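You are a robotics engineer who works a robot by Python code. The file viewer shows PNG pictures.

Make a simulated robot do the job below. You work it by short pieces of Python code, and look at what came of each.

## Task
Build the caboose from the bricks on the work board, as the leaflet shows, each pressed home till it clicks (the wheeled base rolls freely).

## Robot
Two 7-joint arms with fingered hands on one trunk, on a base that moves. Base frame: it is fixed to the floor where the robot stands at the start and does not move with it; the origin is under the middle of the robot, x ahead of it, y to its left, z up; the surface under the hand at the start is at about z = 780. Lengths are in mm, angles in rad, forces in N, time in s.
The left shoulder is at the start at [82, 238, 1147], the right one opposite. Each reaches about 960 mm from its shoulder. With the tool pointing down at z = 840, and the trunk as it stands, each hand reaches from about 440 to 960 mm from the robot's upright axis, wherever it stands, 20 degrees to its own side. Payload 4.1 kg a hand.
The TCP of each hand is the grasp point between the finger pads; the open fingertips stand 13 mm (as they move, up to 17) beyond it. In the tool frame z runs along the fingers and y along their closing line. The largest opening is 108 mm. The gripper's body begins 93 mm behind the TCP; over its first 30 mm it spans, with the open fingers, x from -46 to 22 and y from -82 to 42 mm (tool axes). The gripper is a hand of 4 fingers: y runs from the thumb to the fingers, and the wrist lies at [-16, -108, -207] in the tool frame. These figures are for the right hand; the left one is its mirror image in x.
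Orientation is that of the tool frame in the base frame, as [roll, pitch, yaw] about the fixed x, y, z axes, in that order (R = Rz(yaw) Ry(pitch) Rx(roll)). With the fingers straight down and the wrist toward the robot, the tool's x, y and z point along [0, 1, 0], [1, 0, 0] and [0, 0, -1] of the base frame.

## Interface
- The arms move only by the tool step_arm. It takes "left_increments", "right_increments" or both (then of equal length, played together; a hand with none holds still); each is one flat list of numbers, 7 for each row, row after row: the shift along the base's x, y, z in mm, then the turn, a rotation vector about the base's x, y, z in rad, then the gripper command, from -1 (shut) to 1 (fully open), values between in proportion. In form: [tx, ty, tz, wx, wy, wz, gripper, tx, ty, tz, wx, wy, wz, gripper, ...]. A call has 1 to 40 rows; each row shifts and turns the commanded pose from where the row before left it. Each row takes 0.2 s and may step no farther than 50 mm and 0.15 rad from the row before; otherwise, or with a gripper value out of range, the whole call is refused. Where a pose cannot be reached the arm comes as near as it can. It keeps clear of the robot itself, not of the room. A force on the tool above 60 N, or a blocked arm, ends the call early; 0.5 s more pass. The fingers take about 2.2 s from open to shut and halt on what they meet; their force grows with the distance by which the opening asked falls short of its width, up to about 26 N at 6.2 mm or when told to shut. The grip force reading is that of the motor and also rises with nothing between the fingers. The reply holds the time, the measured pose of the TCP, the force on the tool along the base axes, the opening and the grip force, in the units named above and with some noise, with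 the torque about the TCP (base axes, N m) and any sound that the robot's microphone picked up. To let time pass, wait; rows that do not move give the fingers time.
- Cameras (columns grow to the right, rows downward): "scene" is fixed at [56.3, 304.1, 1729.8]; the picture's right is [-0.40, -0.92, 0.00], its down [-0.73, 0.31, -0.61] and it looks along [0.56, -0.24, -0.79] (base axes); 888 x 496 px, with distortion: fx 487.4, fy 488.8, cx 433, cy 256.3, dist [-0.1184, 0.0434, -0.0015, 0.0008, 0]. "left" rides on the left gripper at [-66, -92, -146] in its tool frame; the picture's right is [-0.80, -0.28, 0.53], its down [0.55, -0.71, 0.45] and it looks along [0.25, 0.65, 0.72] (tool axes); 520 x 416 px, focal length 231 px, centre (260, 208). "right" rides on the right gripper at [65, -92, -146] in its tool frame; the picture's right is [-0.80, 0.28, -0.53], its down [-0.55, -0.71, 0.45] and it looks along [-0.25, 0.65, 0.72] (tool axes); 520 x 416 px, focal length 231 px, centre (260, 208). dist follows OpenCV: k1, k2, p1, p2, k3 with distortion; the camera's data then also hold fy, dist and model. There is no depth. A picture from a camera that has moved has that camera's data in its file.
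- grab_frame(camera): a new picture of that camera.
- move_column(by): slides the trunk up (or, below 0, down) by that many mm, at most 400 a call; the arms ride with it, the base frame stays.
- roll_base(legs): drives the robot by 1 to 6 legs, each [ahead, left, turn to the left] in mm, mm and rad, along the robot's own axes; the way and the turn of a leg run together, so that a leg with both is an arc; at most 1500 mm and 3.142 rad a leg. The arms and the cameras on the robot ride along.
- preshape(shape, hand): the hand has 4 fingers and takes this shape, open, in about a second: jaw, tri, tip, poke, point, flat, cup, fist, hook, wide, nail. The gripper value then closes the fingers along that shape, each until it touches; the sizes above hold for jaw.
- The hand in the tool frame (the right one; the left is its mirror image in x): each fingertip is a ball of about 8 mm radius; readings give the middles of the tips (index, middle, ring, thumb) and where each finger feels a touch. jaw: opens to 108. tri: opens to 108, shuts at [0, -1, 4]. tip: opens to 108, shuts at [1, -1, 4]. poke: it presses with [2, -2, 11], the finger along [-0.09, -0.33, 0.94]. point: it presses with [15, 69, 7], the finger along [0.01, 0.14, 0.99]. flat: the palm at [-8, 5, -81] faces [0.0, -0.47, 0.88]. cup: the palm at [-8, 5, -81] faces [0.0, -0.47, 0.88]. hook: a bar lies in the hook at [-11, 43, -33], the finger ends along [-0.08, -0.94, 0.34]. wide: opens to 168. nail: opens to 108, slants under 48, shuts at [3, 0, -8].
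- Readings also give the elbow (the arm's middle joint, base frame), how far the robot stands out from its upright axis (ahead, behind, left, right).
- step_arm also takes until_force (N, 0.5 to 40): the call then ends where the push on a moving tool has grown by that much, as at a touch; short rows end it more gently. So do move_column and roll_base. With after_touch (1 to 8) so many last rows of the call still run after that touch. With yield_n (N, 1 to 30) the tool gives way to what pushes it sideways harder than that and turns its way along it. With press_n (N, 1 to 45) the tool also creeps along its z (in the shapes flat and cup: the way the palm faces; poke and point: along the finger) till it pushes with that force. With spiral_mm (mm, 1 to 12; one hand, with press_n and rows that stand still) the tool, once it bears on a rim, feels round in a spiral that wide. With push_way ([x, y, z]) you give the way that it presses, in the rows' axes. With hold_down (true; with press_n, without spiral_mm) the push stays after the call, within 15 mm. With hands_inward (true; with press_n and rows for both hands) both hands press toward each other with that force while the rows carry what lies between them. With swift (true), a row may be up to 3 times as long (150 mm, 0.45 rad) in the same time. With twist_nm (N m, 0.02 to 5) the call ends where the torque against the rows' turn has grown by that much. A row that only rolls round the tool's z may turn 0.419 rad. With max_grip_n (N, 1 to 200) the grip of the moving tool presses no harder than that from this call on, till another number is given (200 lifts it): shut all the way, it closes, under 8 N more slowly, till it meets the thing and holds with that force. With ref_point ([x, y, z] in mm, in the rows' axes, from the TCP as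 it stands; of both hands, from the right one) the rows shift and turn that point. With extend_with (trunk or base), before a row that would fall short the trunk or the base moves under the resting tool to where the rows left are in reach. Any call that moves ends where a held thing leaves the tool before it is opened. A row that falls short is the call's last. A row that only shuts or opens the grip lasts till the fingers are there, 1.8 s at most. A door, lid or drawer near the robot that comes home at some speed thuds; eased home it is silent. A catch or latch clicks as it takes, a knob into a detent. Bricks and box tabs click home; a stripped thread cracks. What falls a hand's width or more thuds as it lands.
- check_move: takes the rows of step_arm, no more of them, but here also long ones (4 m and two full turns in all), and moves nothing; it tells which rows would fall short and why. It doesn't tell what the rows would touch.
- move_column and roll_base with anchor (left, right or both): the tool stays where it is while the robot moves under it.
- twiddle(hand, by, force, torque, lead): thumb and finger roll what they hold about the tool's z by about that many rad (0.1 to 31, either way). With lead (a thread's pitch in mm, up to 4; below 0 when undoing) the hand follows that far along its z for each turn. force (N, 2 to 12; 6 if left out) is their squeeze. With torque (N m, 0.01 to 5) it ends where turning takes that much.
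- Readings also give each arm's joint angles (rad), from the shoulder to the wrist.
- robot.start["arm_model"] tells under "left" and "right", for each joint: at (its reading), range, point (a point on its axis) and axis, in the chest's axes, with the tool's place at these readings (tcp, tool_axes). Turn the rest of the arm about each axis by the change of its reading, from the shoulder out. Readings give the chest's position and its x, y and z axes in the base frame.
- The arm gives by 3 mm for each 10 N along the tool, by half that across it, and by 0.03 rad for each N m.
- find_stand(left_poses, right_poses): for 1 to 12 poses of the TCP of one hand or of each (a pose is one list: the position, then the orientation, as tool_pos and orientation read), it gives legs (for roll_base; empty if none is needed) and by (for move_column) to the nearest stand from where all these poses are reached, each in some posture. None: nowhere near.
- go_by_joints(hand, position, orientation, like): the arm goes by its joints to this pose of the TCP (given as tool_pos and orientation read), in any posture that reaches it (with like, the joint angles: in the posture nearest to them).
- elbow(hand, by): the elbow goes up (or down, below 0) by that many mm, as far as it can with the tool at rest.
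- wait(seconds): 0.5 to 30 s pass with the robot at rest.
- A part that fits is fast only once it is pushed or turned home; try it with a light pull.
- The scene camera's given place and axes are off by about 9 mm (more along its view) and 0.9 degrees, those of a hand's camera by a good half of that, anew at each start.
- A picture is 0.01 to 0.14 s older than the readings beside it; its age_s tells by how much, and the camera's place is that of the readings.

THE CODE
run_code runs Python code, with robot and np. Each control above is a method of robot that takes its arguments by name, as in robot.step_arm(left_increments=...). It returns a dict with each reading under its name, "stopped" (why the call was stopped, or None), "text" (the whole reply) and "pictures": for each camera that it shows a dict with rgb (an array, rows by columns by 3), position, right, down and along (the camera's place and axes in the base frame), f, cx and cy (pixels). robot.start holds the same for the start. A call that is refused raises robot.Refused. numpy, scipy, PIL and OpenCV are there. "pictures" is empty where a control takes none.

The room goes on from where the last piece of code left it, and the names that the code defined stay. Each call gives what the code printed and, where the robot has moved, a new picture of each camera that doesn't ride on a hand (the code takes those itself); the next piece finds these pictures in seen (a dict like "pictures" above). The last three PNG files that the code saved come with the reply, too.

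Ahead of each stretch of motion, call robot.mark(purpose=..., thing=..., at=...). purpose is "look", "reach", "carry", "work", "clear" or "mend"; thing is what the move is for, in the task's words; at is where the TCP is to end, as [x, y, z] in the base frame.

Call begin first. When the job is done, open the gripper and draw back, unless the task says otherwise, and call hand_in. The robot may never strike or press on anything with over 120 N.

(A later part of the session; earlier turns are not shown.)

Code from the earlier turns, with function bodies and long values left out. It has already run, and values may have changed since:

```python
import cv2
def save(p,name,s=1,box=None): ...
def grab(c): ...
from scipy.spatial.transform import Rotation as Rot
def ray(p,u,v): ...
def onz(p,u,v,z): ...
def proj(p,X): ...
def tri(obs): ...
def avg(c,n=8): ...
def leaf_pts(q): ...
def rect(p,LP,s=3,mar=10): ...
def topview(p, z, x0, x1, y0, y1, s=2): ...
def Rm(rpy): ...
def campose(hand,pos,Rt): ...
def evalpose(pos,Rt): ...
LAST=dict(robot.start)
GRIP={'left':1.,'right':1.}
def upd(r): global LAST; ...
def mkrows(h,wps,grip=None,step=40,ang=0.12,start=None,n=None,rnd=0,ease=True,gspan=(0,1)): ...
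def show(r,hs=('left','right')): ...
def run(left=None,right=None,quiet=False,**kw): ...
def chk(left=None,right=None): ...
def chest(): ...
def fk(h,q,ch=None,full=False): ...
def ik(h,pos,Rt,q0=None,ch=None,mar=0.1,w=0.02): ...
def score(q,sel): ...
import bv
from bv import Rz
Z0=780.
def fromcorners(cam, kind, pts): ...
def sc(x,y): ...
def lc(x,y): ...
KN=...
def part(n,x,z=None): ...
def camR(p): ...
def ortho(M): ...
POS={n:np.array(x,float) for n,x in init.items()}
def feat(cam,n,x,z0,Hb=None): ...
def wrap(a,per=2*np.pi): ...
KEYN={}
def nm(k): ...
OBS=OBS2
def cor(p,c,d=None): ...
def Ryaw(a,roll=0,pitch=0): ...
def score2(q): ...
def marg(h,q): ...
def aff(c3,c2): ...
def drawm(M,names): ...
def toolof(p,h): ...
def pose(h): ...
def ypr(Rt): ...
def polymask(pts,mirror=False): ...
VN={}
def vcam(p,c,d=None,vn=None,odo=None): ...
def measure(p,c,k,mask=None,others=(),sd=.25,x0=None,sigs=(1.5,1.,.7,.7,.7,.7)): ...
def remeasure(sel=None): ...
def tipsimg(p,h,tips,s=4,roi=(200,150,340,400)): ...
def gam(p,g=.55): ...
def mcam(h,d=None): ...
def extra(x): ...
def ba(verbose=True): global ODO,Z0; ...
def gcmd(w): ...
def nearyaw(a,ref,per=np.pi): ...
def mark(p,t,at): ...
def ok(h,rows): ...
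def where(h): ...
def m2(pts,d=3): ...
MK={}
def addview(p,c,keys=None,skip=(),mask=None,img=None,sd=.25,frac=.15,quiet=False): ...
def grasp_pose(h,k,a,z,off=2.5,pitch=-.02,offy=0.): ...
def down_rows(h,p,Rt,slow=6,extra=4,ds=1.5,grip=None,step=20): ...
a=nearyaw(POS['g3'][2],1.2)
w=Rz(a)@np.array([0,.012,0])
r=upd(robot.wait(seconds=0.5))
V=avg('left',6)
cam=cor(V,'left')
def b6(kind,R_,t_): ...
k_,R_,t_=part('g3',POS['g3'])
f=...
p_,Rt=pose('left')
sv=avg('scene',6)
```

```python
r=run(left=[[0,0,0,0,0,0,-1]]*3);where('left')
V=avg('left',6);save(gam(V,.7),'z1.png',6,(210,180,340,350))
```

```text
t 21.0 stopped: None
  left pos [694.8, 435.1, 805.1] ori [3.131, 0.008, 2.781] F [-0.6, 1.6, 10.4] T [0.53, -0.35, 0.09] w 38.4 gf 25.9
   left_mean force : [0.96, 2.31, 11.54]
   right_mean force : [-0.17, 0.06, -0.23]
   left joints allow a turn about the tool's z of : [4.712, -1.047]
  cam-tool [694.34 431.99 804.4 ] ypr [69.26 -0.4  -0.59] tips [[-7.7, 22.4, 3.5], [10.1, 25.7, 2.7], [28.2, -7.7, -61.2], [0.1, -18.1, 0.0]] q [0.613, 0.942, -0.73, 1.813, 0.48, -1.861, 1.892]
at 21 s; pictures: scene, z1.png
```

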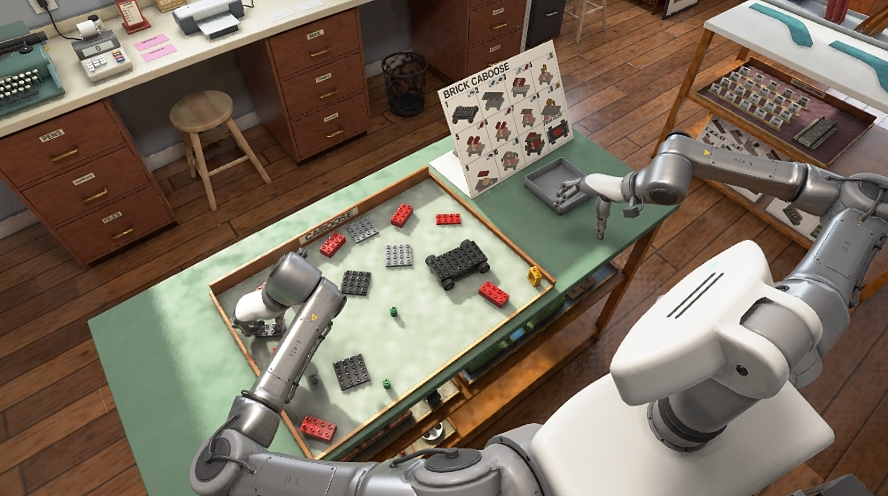

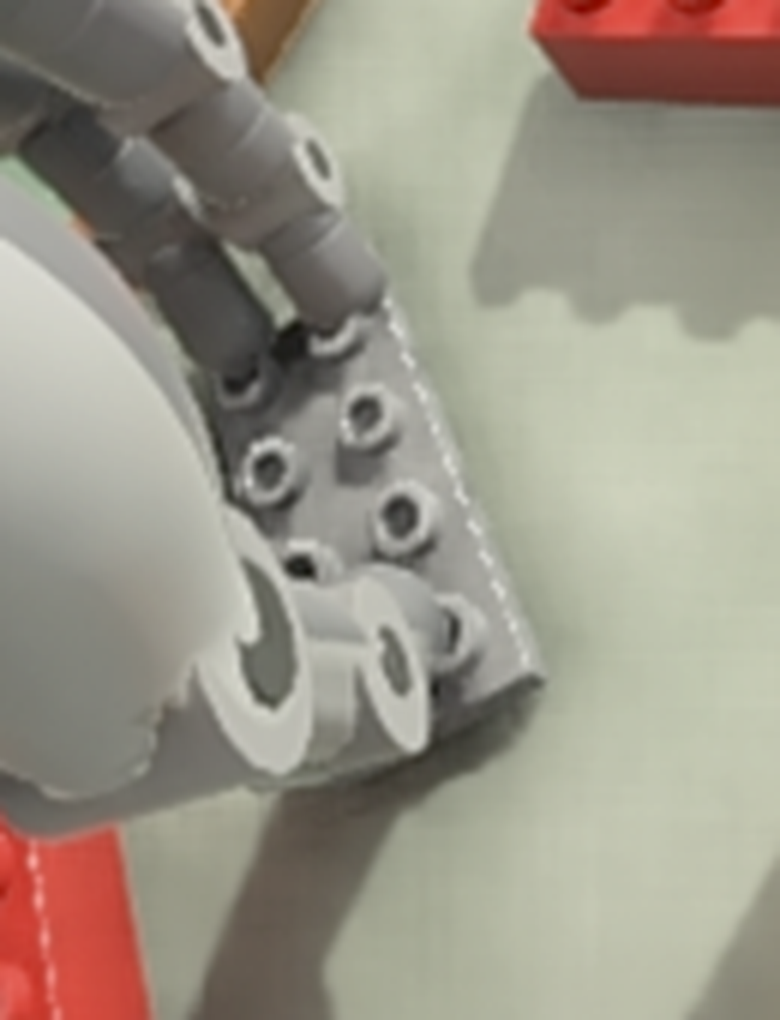

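```python
def m6(pts,org,s,base):
    m=base.copy();cv2.fillPoly(m,[(np.array(pts)/s+org).round().astype(np.int32)],1);return m
mk=m6([(150,100),(330,110),(392,280),(360,320),(320,335),(270,350),(230,385),(200,380),(215,480),(300,575),(390,562),(450,610),(435,660),(432,750),(280,800),(0,850),(0,100)],(210,180),6,MK['left',64])
cam=cor(V,'left')
f=bv.fit(cam,b6(k_,R_,t_),np.array([-1,-2,0,0,0,0.]),[.3,.3,.3,.01,.01,.01],mask=mk,prior=(np.zeros(6),[5,5,3,.1,.1,.1]),sigs=(2,1.5,1,1,.7,.7,.7,.7));print(f['x']*[1,1,1,57,57,57],f['sd'])
save(bv.tile([bv.overlay(cam,b6(k_,R_,t_)(f['x']),s=6,mask=mk),tipsimg(gam(V),'left',LAST['left_fingertips'],s=6,roi=(210,180,340,350))]),'z1.png')
p_,Rt=pose('left');print((t_+f['x'][:3]-p_)@Rt, Rot.from_matrix(Rt.T@b6(k_,R_,t_)(f['x'])[0][1]).as_matrix())
print(r['text'][:700])
sv=avg('scene',6);save(sv,'z2.png',10,(215,280,305,350))
```

```text
[-2.31 -2.4  -2.36  1.41  0.89 -0.92] [0.12 0.27 0.35 0.01 0.01 0.  ]
[ 3.05 -2.58 16.34] [[ 0.02 -1.   -0.03]
 [-1.   -0.02 -0.01]
 [ 0.01  0.03 -1.  ]]
time: 21.0
left_tool_pos: [694.8, 435.1, 805.1]
left_orientation: [3.131, 0.008, 2.781]
left_wrist_force: [-0.6, 1.6, 10.4]
left_mean force: [0.96, 2.31, 11.54]
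left_ft_torque: [0.53, -0.35, 0.09]
left_grip_width: 38.4
left_grip_force: 25.9
left_shape: tri
left_fingertips: [[-7.7, 22.4, 3.5], [10.1, 25.7, 2.7], [28.2, -7.7, -61.2], [0.1, -18.1, 0.0]]
left_joint angles: [0.613, 0.942, -0.73, 1.813, 0.48, -1.861, 1.892]
left_elbow: [349.9, 511.5, 971.1]
right_tool_pos: [612.8, -288.0, 919.8]
right_orientation: [3.019, -0.124, 1.866]
right_wrist_force: [0.1, -0.5, -0.5]
right_mean force: [-0.17, 0.06, -0.23]
right_ft_torque: [0.04, 0.02, 0.01]
right_grip_width: 107.6
right_grip_force: 0.1
right
at 21 s; pictures: z1.png, z2.png
```

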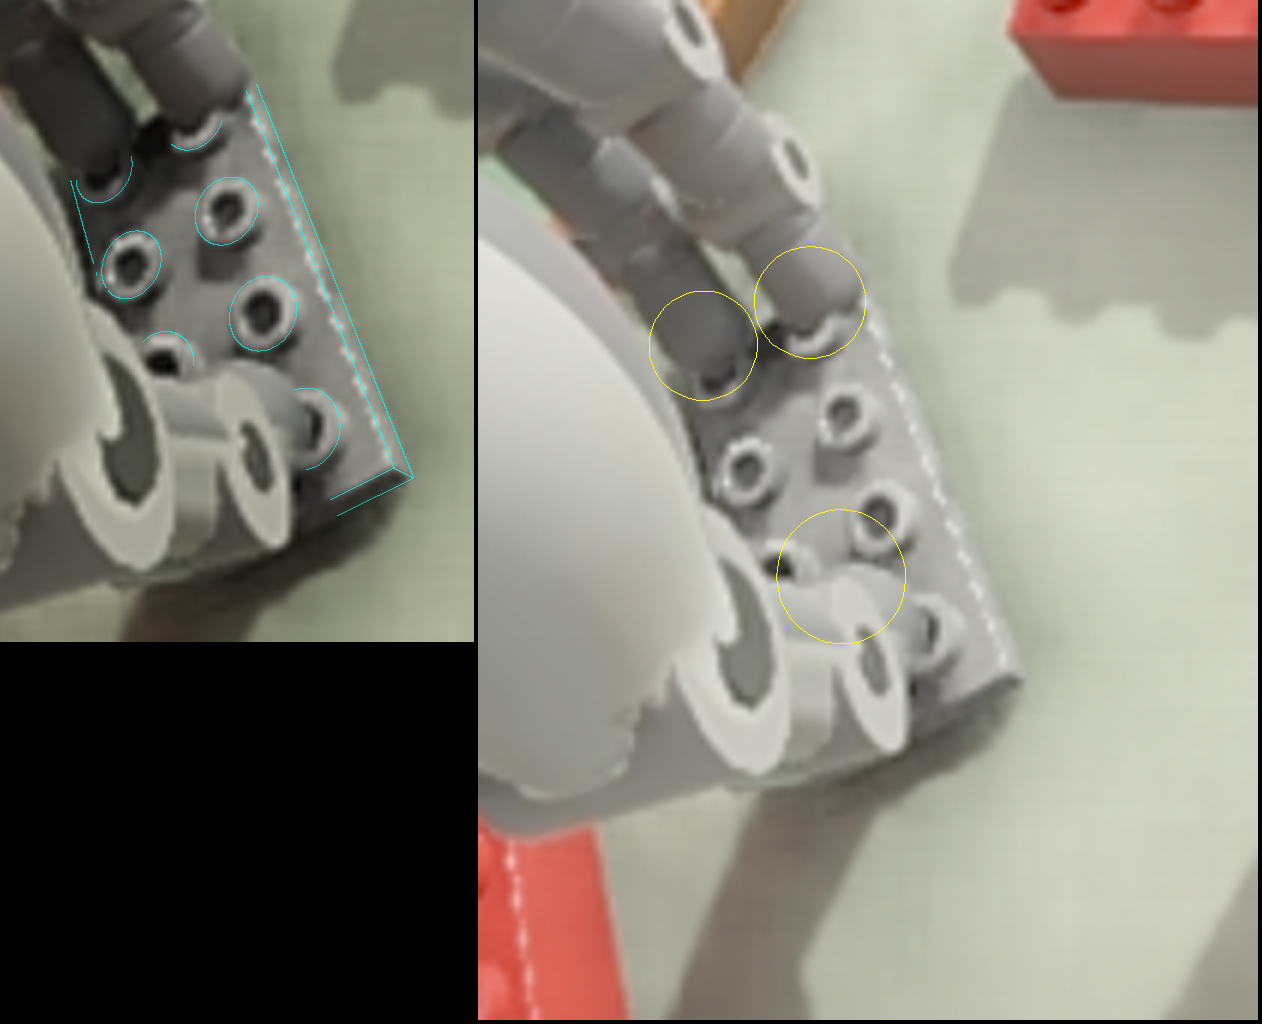

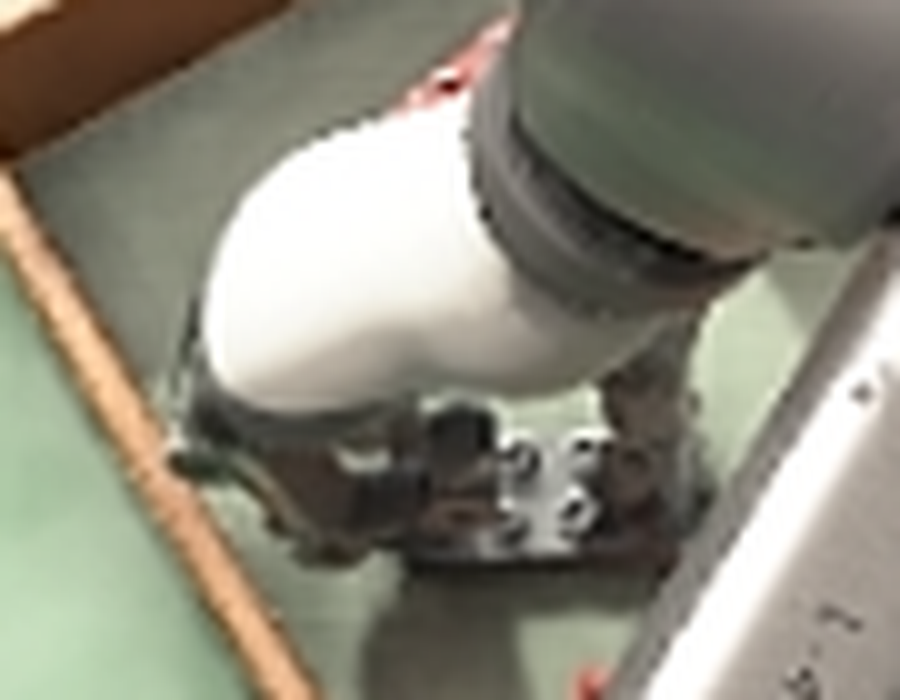

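```python
mark('carry','grey 2x4 plate',[684,-23,845])
r=run(left=[[0,0,4,0,0,0,-1],[0,0,6,0,0,0,-1],[0,0,8,0,0,0,-1],[0,0,8,0,0,0,-1]]);where('left')
V=avg('left',6);save(gam(V,.7),'z1.png',6,(210,180,340,350))
sv=avg('scene',6);save(sv,'z2.png',10,(215,280,305,350))
```

```text
t 22.0 stopped: stopped in row 3 (left hand): the held thing left the tool; the commanded pose is now the measured one
  left pos [694.0, 431.7, 809.1] ori [3.136, 0.004, 2.778] F [-1.3, -0.4, 7.0] T [-0.09, 0.01, -0.03] w 4.0 gf 0.1
   left joints allow a turn about the tool's z of : [4.712, -1.047]
   stopped in row 3 (left hand) : the held thing left the tool; the commanded pose is now the measured one
  cam-tool [693.97 431.16 810.17] ypr [69.08 -0.09 -0.17] tips [[-9.7, 9.7, 4.1], [9.5, 11.4, 4.0], [26.5, -7.3, -60.0], [-0.7, -7.6, 2.5]] q [0.618, 0.953, -0.73, 1.829, 0.503, -1.869, 1.897]
at 22 s; pictures: scene, z1.png, z2.png
```

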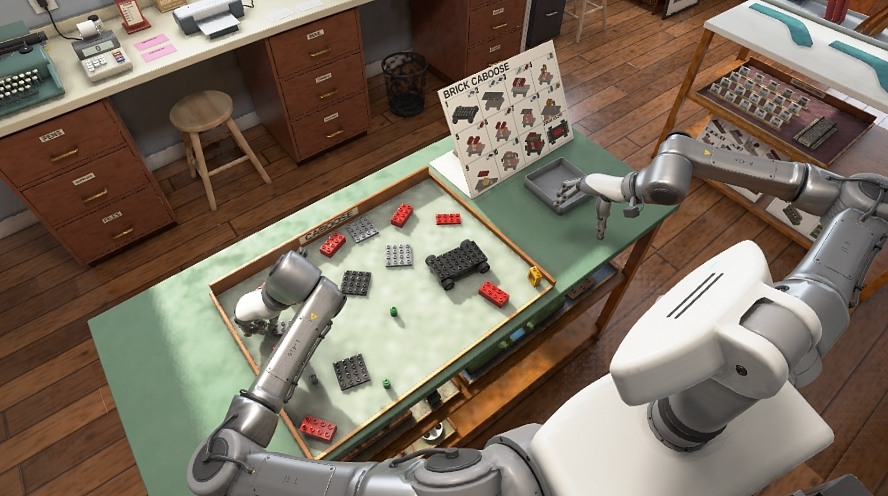

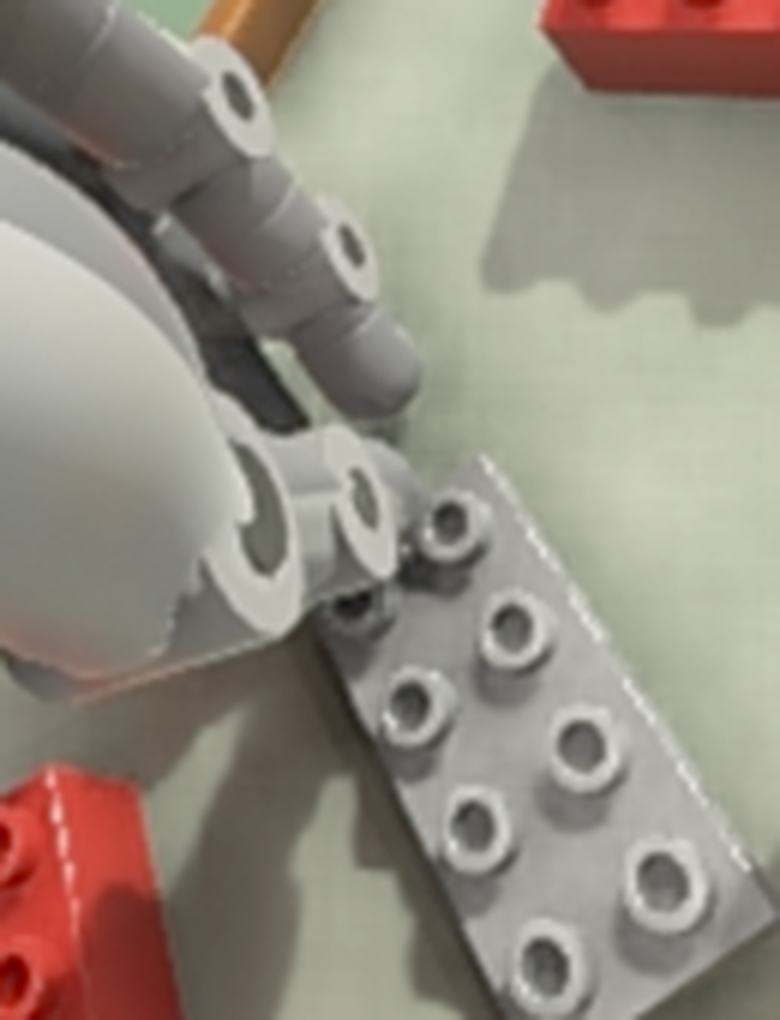

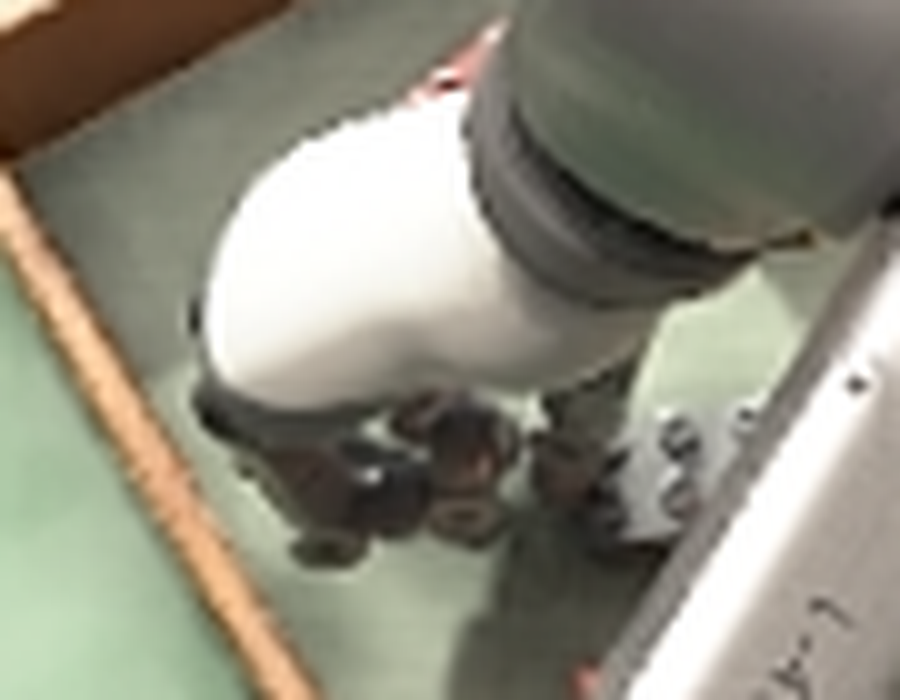

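```python
MK['left',0]=m6([(0,0),(180,0),(260,90),(370,220),(425,370),(400,420),(425,490),(405,580),(290,645),(70,705),(0,680)],(210,180),6,m2([(0,425),(150,365),(340,290),(400,300),(440,360),(420,600),(395,625),(315,545),(130,745),(110,832),(0,832)]))
def newplace(n,x):
    # the old observations keep their own key
    old=n+'@%d'%len(KEYN);KEYN[old]=n;POS[old]=POS[n].copy()
    for i,o in enumerate(OBS):
        if o[2]==n: OBS[i]=o[:2]+(old,)+o[3:]
    POS[n]=np.array(x,float)
cam=cor(V,'left')
s1=onz(cam,210+452/6,180+525/6,Z0+10.7);s2=onz(cam,210+545/6,180+965/6,Z0+10.7);s3=onz(cam,210+665/6,180+885/6,Z0+10.7)
d=s3-s1;newplace('g3',np.r_[(s1+s2)[:2]/2,np.arctan2(d[1],d[0])])
got=addview(V,'left',keys=['g3'],mask=MK['left',0],img='z2.png',frac=.4);POS['g3']=got['g3'];print(POS['g3'],np.degrees(POS['g3'][2]))
a=nearyaw(POS['g3'][2],1.2);gp,gR=grasp_pose('left','g3',a,Z0+32,pitch=-.005)
p0,R0_=pose('left')
rows=mkrows('left',[(p0+[0,0,16],R0_),(gp+[0,0,6],gR),(gp,gR)],grip=gcmd(70),n=9,rnd=1,gspan=(.2,.6))
if ok('left',rows):
    mark('mend','grey 2x4 plate',gp-[0,0,17])
    r=run(left=rows);where('left');print(gp)
    V=avg('left',6);save(gam(V,.7),'z1.png',6,(210,180,340,350))
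```

```text
g3 [-0.09  0.74  0.3 ];
[685.66 393.39  -1.78] -102.07117450915598
t 24.3 stopped: None
  left pos [689.3, 394.6, 817.8] ori [3.138, 0.0, 2.932] F [0.6, -0.5, 0.2] T [0.03, -0.01, 0.01] w 65.4 gf 0.1
   left joints allow a turn about the tool's z of : [5.061, -0.698]
  cam-tool [689.69 393.57 818.66] ypr [78.    0.04 -0.13] tips [[-10.6, 41.2, 3.7], [8.8, 41.0, 4.5], [26.5, -7.3, -60.0], [4.4, -42.4, 2.8]] q [0.749, 0.948, -0.873, 1.857, 0.644, -1.997, 2.166]
[688.1  392.87 822.36]
at 24 s; pictures: scene, z2.png, z1.png
```

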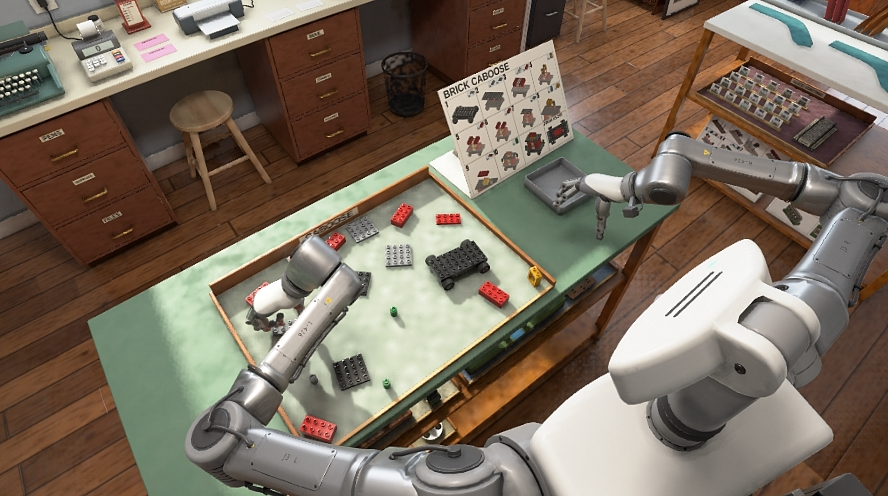

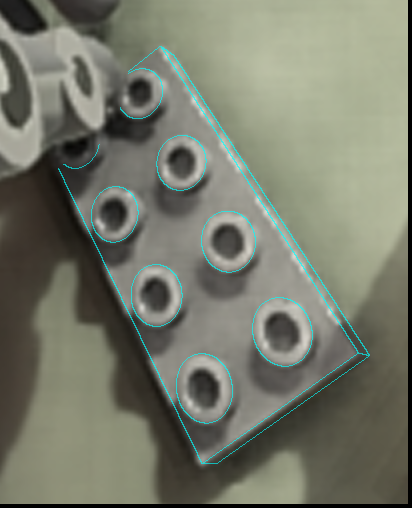

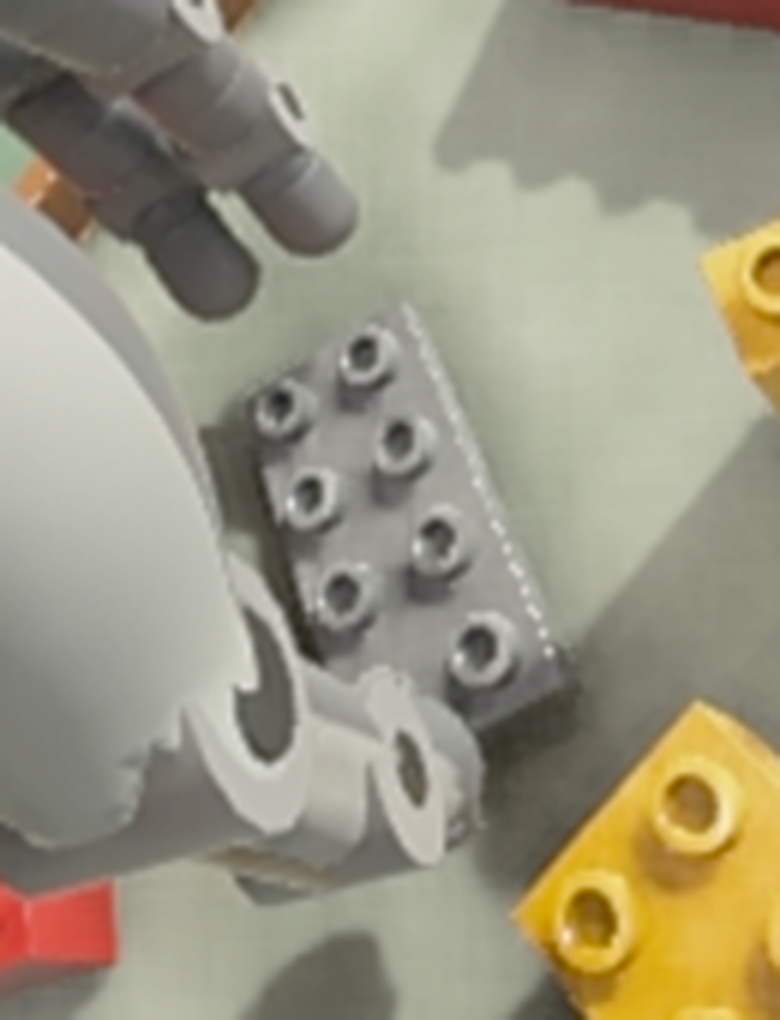

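```python
got=addview(V,'left',keys=['g3','y','w1'],mask=MK['left',64],img='z2.png',frac=.4);POS['g3']=got['g3']
a=nearyaw(POS['g3'][2],1.2);gp,gR=grasp_pose('left','g3',a,Z0+13,pitch=-.01)
r=run(left=down_rows('left',gp,gR,slow=5,extra=5,ds=.8,step=6),until_force=1.5);where('left');print(gp)
V=avg('left',6);save(gam(V,.7),'z1.png',6,(210,180,340,350))
```

```text
g3 [ 0.23 -1.11  0.33];   y [ 0.86 -0.72 -0.14];   w1 [ 0.57 -0.92 -0.71];
t 27.6 stopped: None
  left pos [686.1, 391.7, 804.5] ori [3.136, 0.003, 2.936] F [-2.1, 2.7, 11.3] T [-0.25, 0.13, -0.1] w 70.0 gf 0.1
   left_touch : [None, [8.8, 42.6, 12.4], None, None]
   left joints allow a turn about the tool's z of : [1.92, -0.698]
  cam-tool [687.3  390.85 803.85] ypr [78.25  0.06 -0.36] tips [[-9.6, 42.9, 3.7], [9.1, 43.0, 3.6], [26.5, -7.3, -60.0], [4.8, -44.5, 3.6]] q [0.853, 1.025, -1.082, 1.866, 0.759, -1.888, 2.304]
[688.33 391.78 803.36]
at 28 s; pictures: scene, z2.png, z1.png
```

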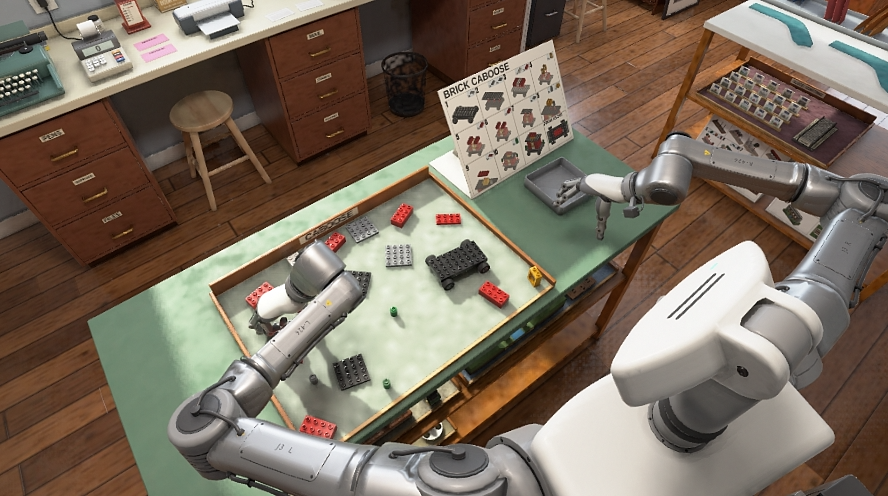

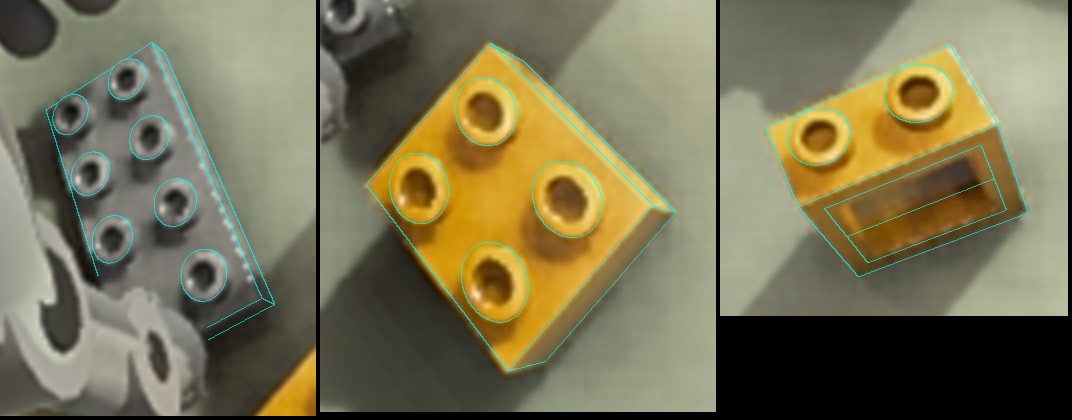

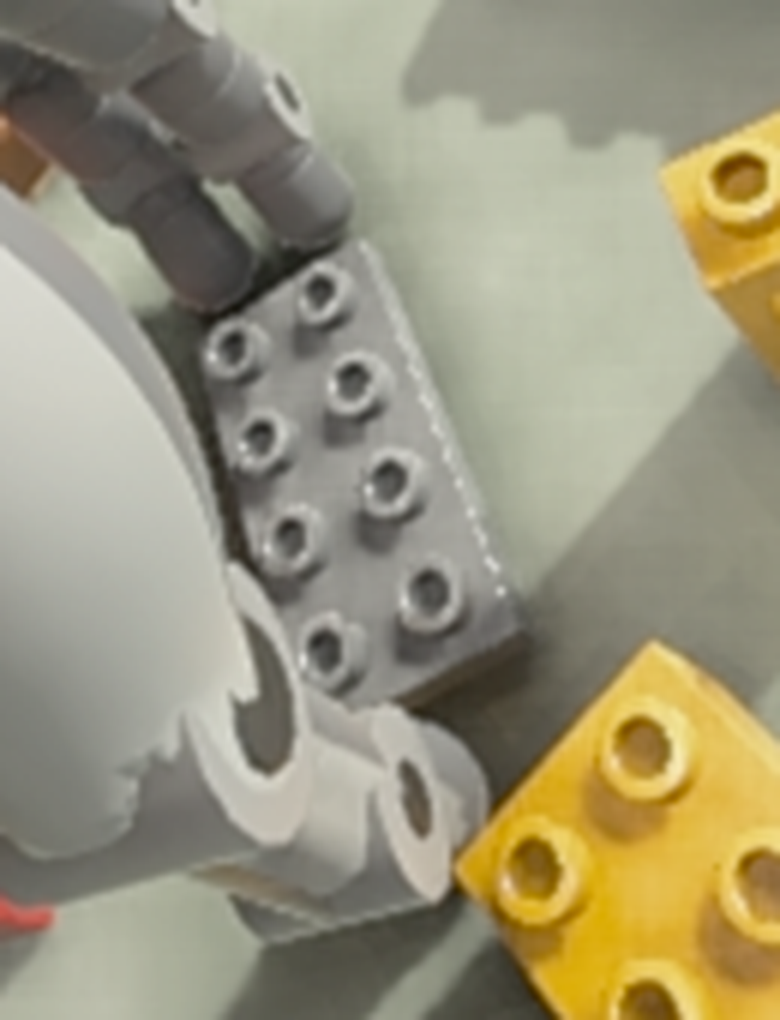

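```python
g=GRIP['left']
r=run(left=[[0,0,0,0,0,0,g]]*5,press_n=2);where('left');print(r['text'][:300])
```

```text
t 28.8 stopped: None
  left pos [685.8, 391.2, 804.9] ori [3.133, -0.002, 2.937] F [-0.3, 0.2, 1.3] T [-0.08, 0.03, 0.0] w 70.1 gf 0.2
   left_mean force : [-0.54, 0.55, 5.95]
   right_mean force : [0.1, 0.05, 0.11]
   left joints allow a turn about the tool's z of : [1.92, -0.698]
  cam-tool [685.43 390.34 803.42] ypr [78.38  0.07 -0.52] tips [[-9.6, 42.9, 3.7], [9.1, 43.0, 3.6], [26.5, -7.3, -60.0], [5.0, -43.2, 2.5]] q [0.855, 1.025, -1.08, 1.873, 0.759, -1.897, 2.307]
time: 28.8
left_tool_pos: [685.8, 391.2, 804.9]
left_orientation: [3.133, -0.002, 2.937]
left_wrist_force: [-0.3, 0.2, 1.3]
left_mean force: [-0.54, 0.55, 5.95]
left_ft_torque: [-0.08, 0.03, 0.0]
left_grip_width: 70.1
left_grip_force: 0.2
left_shape: tri
left_fingertips: [[-9.6, 42.9, 3.7], [9.1, 43
at 29 s; pictures: scene
```

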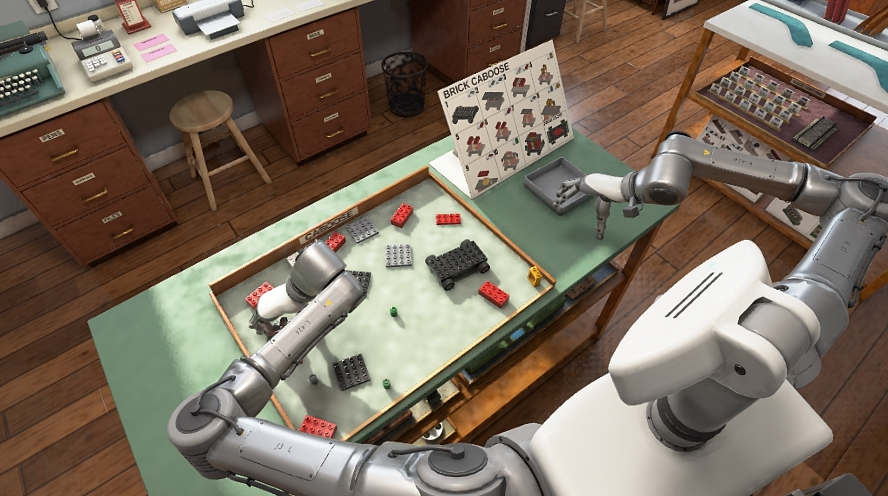

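```python
def inhand(h,V,n,Rp,tp,mask,prior=(1.5,1.5,1.,.04,.04,.04),img=None,others=(),sigs=(1.5,1,.7,.7,.7,.7)):
    """fit a piece's pose (world guess Rp,tp); returns its pose in the tool frame"""
    cam=cor(V,h);b=b6(KN[n],Rp,tp)
    f=bv.fit(cam,b,np.zeros(6),[.3,.3,.3,.01,.01,.01],mask=mask,prior=(np.zeros(6),prior),others=others,sigs=sigs)
    k,Rw,tw=b(f['x'])[0];p_,Rt=toolof(V,h)
    print('  fit',n,'d',f['x']*[1,1,1,57.3,57.3,57.3],'sd',f['sd']*[1,1,1,57.3,57.3,57.3],'sc %.0f'%f['sc'],'in tool',(tw-p_)@Rt)
    if img: save(bv.overlay(cam,[(k,Rw,tw)],s=6,mask=mask),img)
    return Rt.T@Rw,(tw-p_)@Rt
V=avg('left',6);k_,R_,t_=part('g3',POS['g3']);H0=inhand('left',V,'g3',R_,t_,MK['left',80]|MK['left',64])
mark('mend','grey 2x4 plate',pose('left')[0])
r=run(left=[[0,0,0,0,0,0,-1]]*6,press_n=2,max_grip_n=6);where('left')
V=avg('left',6);save(gam(V,.7),'z1.png',6,(210,180,340,350));H1=inhand('left',V,'g3',R_,t_,MK['left',64],img='z2.png')
```

```text
fit g3 d [-1.36  0.14 -1.52 -0.21 -0.78 -0.25] sd [0.12 0.22 0.27 0.31 0.45 0.2 ] sc 38 in tool [ 1.29  1.73 14.59]
t 30.9 stopped: None
  left pos [686.4, 391.5, 811.1] ori [3.129, 0.001, 2.94] F [-0.7, -0.3, 4.4] T [0.05, -0.04, 0.0] w 40.7 gf 5.8
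   left_mean force : [0.28, 1.09, 5.79]
   left_touch : [[-8.1, 22.4, 11.7], None, None, None]
   right_mean force : [0.14, -0.08, -0.15]
   left joints allow a turn about the tool's z of : [1.92, -0.698]
  cam-tool [686.33 390.47 810.81] ypr [78.36 -0.02 -0.58] tips [[-9.3, 20.5, 3.5], [9.8, 27.5, 2.8], [27.9, -6.6, -61.2], [2.4, -29.2, 3.8]] q [0.86, 1.026, -1.075, 1.88, 0.763, -1.908, 2.306]
  fit g3 d [-0.05  1.33  0.7  -2.89 -6.6   0.35] sd [0.35 0.62 0.72 1.19 1.27 0.7 ] sc 66 in tool [ 1.12  2.79 19.78]
at 31 s; pictures: scene, z1.png, z2.png
```

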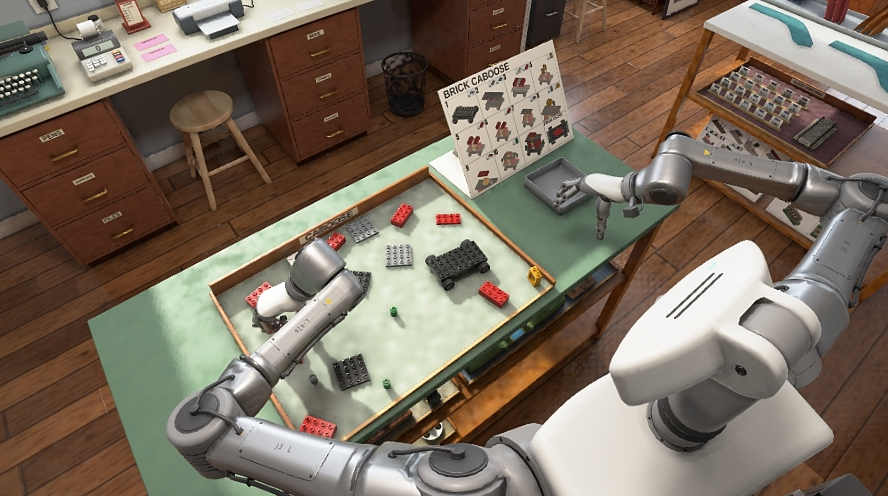

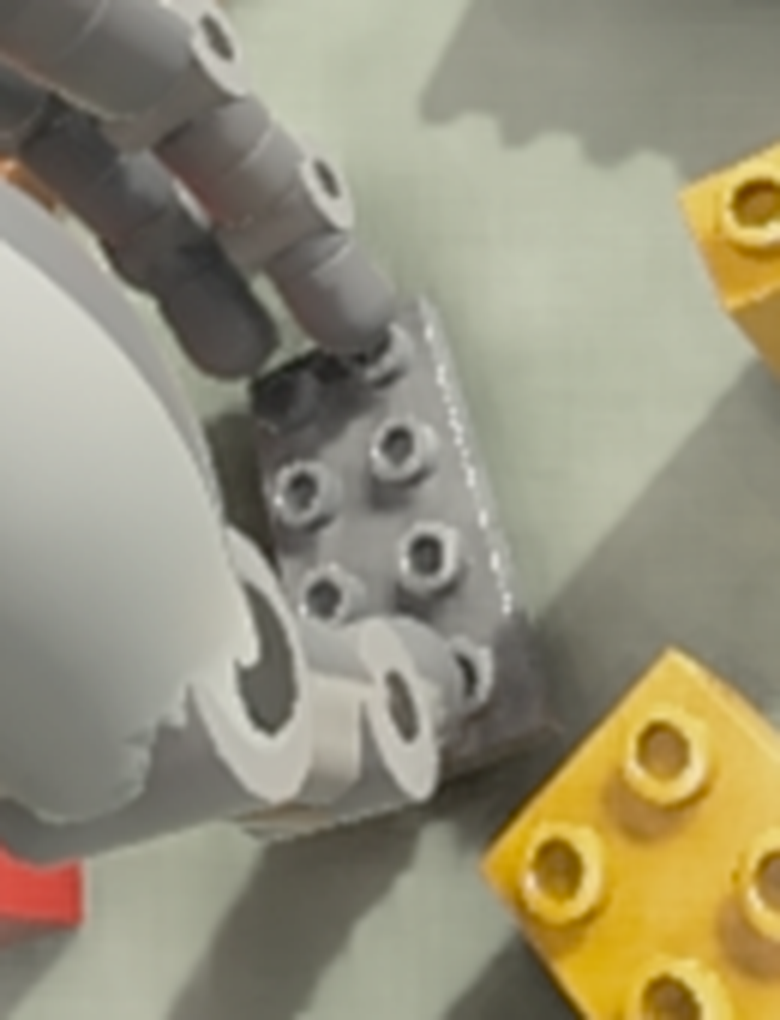

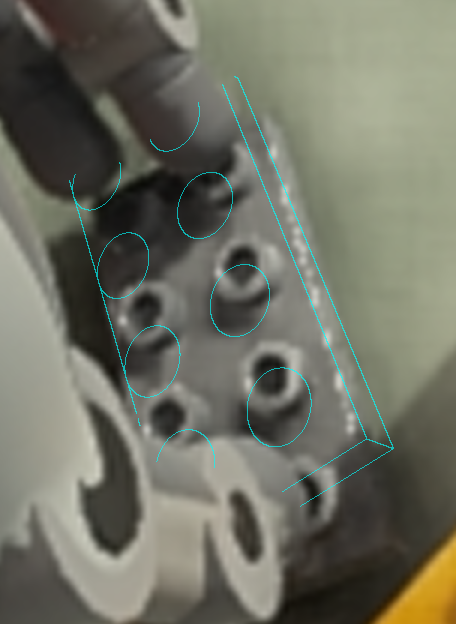

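```python
def onx(h,u,v,x):
    c=mcam(h);o,d=ray(c,u,v);return o+d*(x-o[0])/d[0]
def z6(x,y): return 210+(x+.5)/6-.5,180+(y+.5)/6-.5
print('open70 index DIP',onx('left',*z6(285,95),-17.6),'PIP',onx('left',*z6(195,-5),-18.5),'tip',onx('left',*z6(303,198),-9.6))
print('open70 thumb IP',onx('left',*z6(412,798),-5),'MCP',onx('left',*z6(265,715),-5))
print('open40 index DIP',onx('left',*z6(325,185),-17.6),'PIP',onx('left',*z6(215,35),-18.5),'tip',onx('left',*z6(345,300),-9.6))
print('open40 thumb IP',onx('left',*z6(400,705),-7),'MCP',onx('left',*z6(262,680),-7))
print('open0 index DIP',onx('left',*z6(350,245),-17.6),'PIP',onx('left',*z6(238,92),-18.5),'tip',onx('left',*z6(372,370),-9.6))
print('open0 thumb IP',onx('left',*z6(365,495),-10),'MCP',onx('left',*z6(262,510),-10))
sv=avg('scene',8);save(gam(sv,.7),'z1.png',12,(225,280,315,355))
rv=avg('right',8);save(gam(rv,.7),'z2.png',2)
save(gam(V,.7),'z3.png',10,(225,190,325,330))
```

```text
open70 index DIP [-17.6   47.74 -10.79] PIP [-18.5   50.63 -33.49] tip [-9.6  41.13  2.94]
open70 thumb IP [ -5.   -50.11 -18.47] MCP [ -5.   -45.86 -43.03]
open40 index DIP [-17.6   30.32  -9.3 ] PIP [-18.5   43.75 -31.64] tip [-9.6  21.54  3.87]
open40 thumb IP [ -7.  -41.5 -18.5] MCP [ -7.   -44.06 -45.57]
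open0 index DIP [-17.6   19.29  -9.06] PIP [-18.5   32.93 -31.01] tip [-9.6   9.04  3.74]
open0 thumb IP [-10.   -17.3  -15.47] MCP [-10.   -27.61 -42.04]
at 31 s; pictures: z1.png, z2.png, z3.png
```

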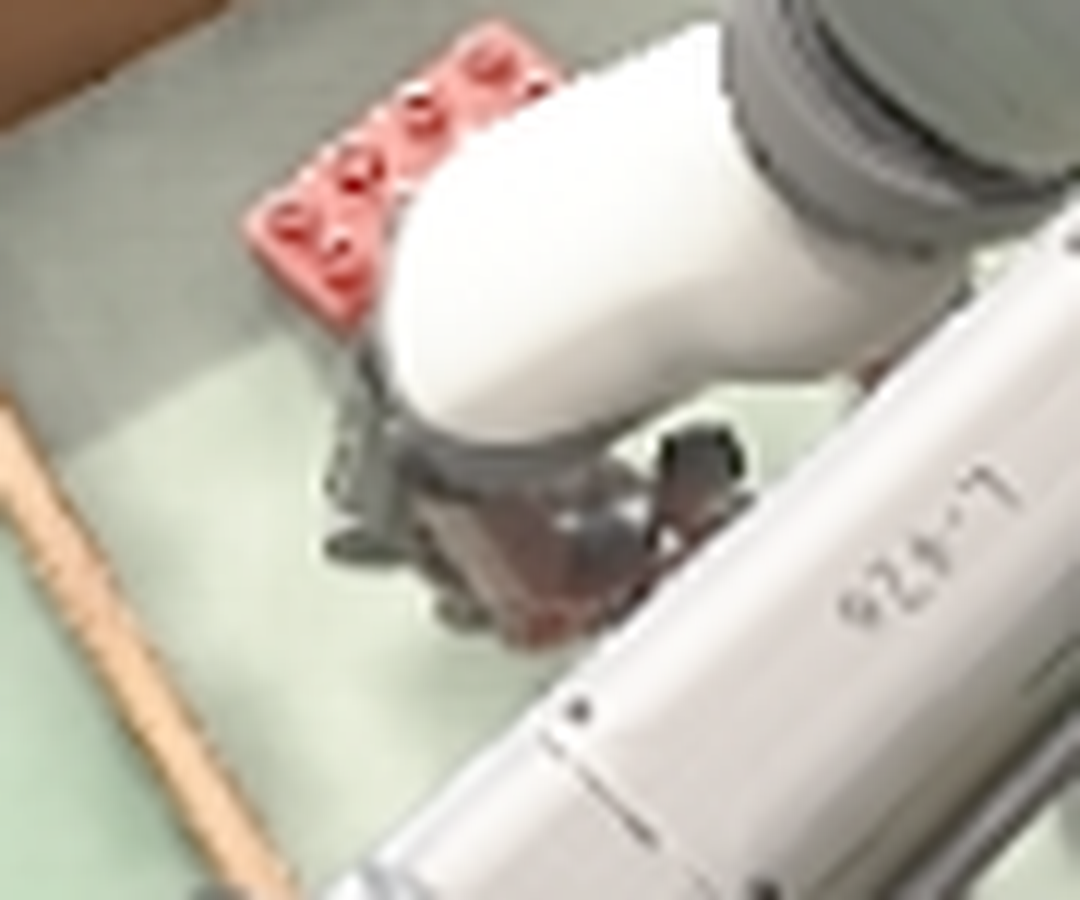

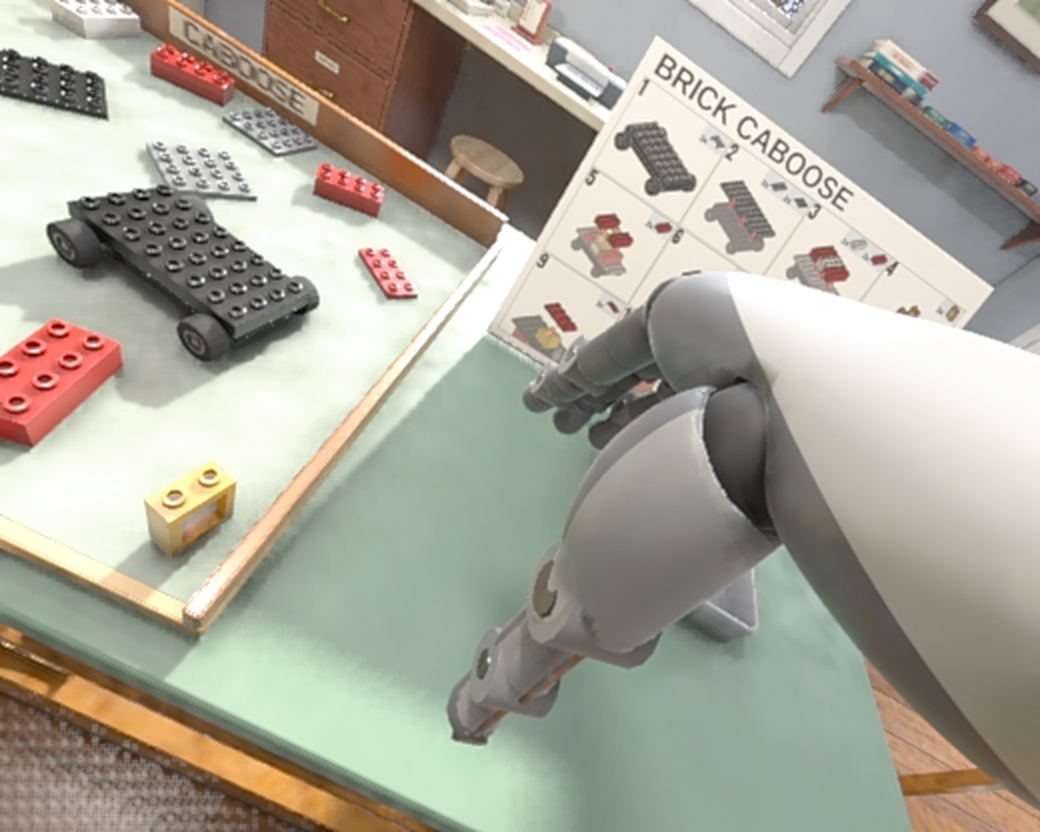

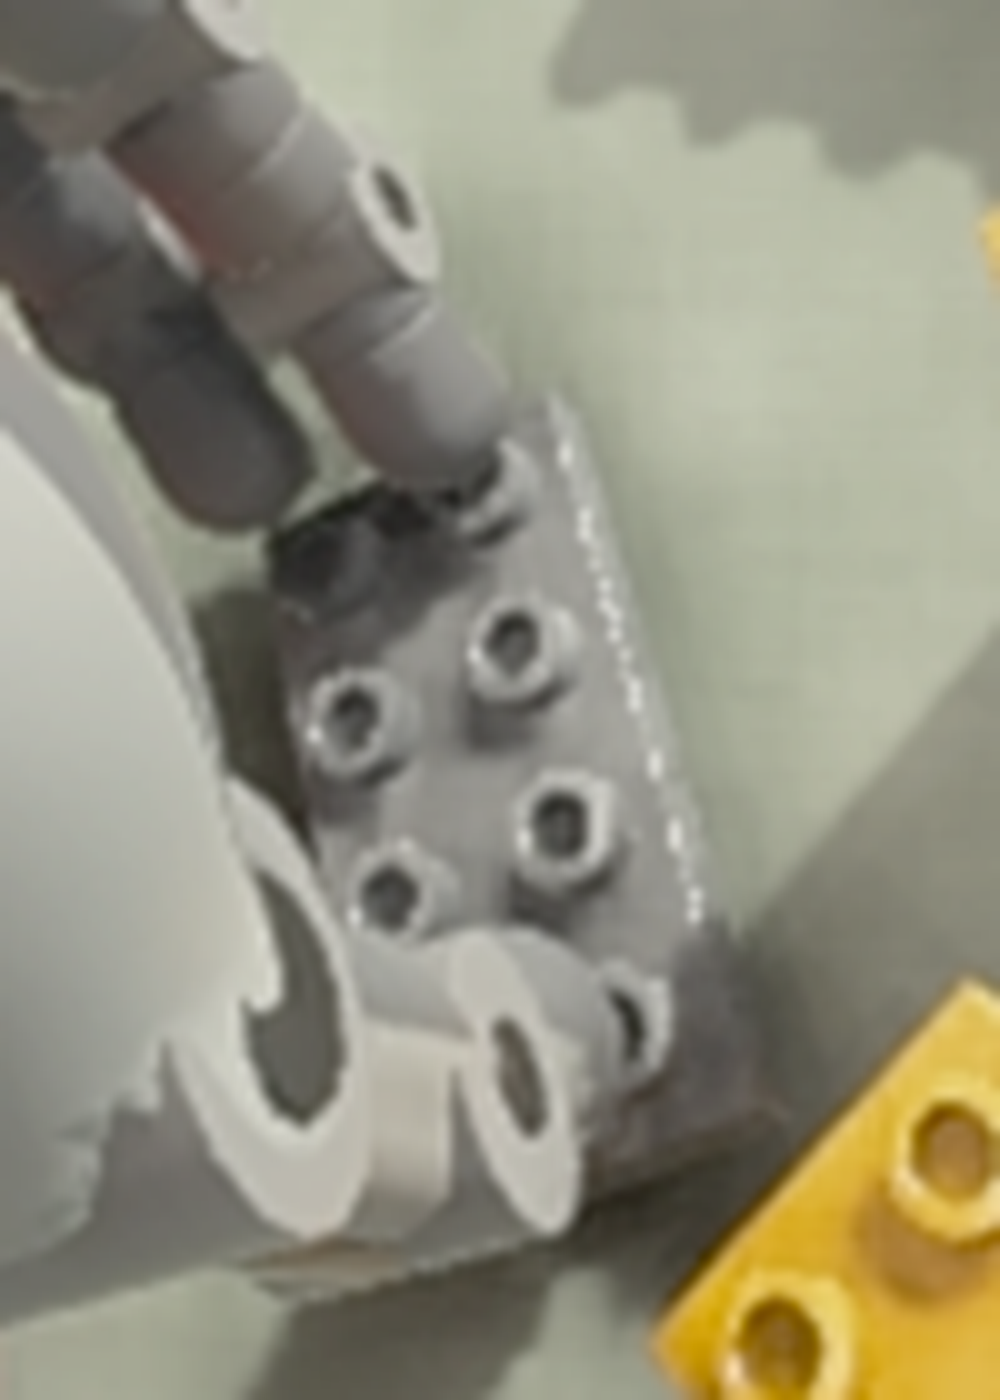

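```python
mk=m6([(0,0),(260,0),(440,240),(515,400),(490,455),(440,495),(370,480),(310,490),(260,535),(200,530),(230,780),(345,920),(500,915),(600,970),(615,1050),(580,1120),(575,1230),(280,1310),(0,1330)],(225,190),10,m2([(0,425),(150,365),(340,290),(400,300),(440,360),(420,600),(395,625),(315,545),(130,745),(110,832),(0,832)]))
cam=cor(V,'left');zz=lambda x,y:(225+(x+.5)/10-.5,190+(y+.5)/10-.5)
ss_=[onz(cam,*zz(*q),Z0+10.7) for q in[(517,645),(560,825),(352,718),(390,893)]]
d=ss_[1]-ss_[0]+ss_[3]-ss_[2];x_=np.r_[np.mean(ss_,0)[:2],np.arctan2(d[1],d[0])];print(x_,POS['g3'])
k_,R_,t_=part('g3',x_);H1=inhand('left',V,'g3',R_,t_,mk,img='z2.png',prior=(3,3,3,.1,.1,.1));print(H1[0])
got=addview(V,'left',keys=['y','w1','r5'],mask=mk,frac=.5)
for k in ['y','w1']:
    k_,R2,t2=part(k,POS[k]);inhand('left',V,k,R2,t2,mk,prior=(3,3,3,.001,.001,.05))
```

```text
[683.37 384.44  -1.89] [685.88 392.29  -1.78]
  fit g3 d [-0.86  0.74 -0.79 -0.41  1.97  0.71] sd [0.19 0.34 0.49 0.56 0.86 0.33] sc 57 in tool [ 2.68 -6.16 21.18]
[[ 0.1  -0.99 -0.03]
 [-0.99 -0.1   0.02]
 [-0.03  0.03 -1.  ]]
   y [ 0.07 -0.61 -0.28];   w1 [ 0.2  -0.81 -0.85];   r5 [ 0.28 -1.07  0.  ];
  fit y d [ 0.36 -0.92  1.26 -0.01  0.02 -0.34] sd [0.07 0.07 0.23 0.06 0.06 0.15] sc 32 in tool [-21.87 -63.25  18.56]
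  fit w1 d [ 0.31 -0.43 -0.7   0.    0.01 -0.82] sd [0.07 0.14 0.24 0.06 0.06 0.22] sc 29 in tool [-72.08 -16.36  21.01]
at 31 s; pictures: z2.png
```

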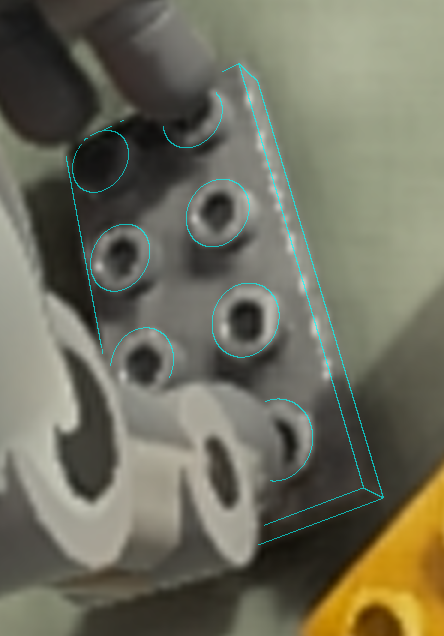

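```python
newplace('g3',np.r_[x_[:2]+[-.86,.74],x_[2]+.012])
got=addview(V,'left',keys=['g3'],mask=mk,frac=.5)
VSD=np.array([.001]*3+[.7]*3);ZPRI=(788.9,.7);ba()
print(POS['g3'],np.degrees(POS['g3'][2]))
f=measure(V,'left','g3',mask=mk);print(f['x'])
def rel(h,V,k,mask,x0=None,others=(),img=None):
    """piece on the board as this picture shows it, in the world as given by this picture's own camera place"""
    vn=VN.pop(id(V),None);f=measure(V,h,k,mask=mask,x0=x0,others=others)
    if vn is not None: VN[id(V)]=vn
    p_,Rt=toolof(V,h);x=f['x'];print('  ',k,x[:2],'%.1f'%np.degrees(x[2]),'in tool',(np.r_[x[:2],Z0]-p_)@Rt,'sc %.0f'%f['sc'])
    if img: save(bv.overlay(f['cam'],[part(k,x)],s=6,mask=mask),img)
    return x
x=rel('left',V,'g3',mk)
```

```text
g3 [ 0.47 -0.38 -0.39];
scene mrad [ 6.74 -0.93  6.2 ] mm [-3.64 -6.96  4.54] sd [2.73 2.89 1.68] [3.27 3.09 1.86]
left mrad [-1.85  2.58 -7.83] mm [-3.69 -0.93 -1.5 ] sd [1.93 2.16 1.57] [0.82 0.75 0.81]
right mrad [ 9.14 -3.87  0.13] mm [0.29 0.75 9.09] sd [1.61 2.02 1.38] [0.77 0.7  0.99]
Z0 788.98 (0.62) Hb 31.68 (0.48) odo [ 0.16 -0.01  0.29] rms [0.37 0.41 0.39] view noise [0.27 0.31 0.38 0.39 0.32 0.24]
big: [] tips [-0.21  0.76  1.09 -0.38 -0.72 -0.49 -0.42  0.14  0.33 -0.09  0.34 -0.45]
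[683.   385.73  -1.88] -107.79809611365755
[683.09 385.67  -1.88]
   g3 [682.99 385.29] -108.1 in tool [ 2.23 -5.96 21.78] sc 56
at 31 s; pictures: none, as the robot has not moved
```

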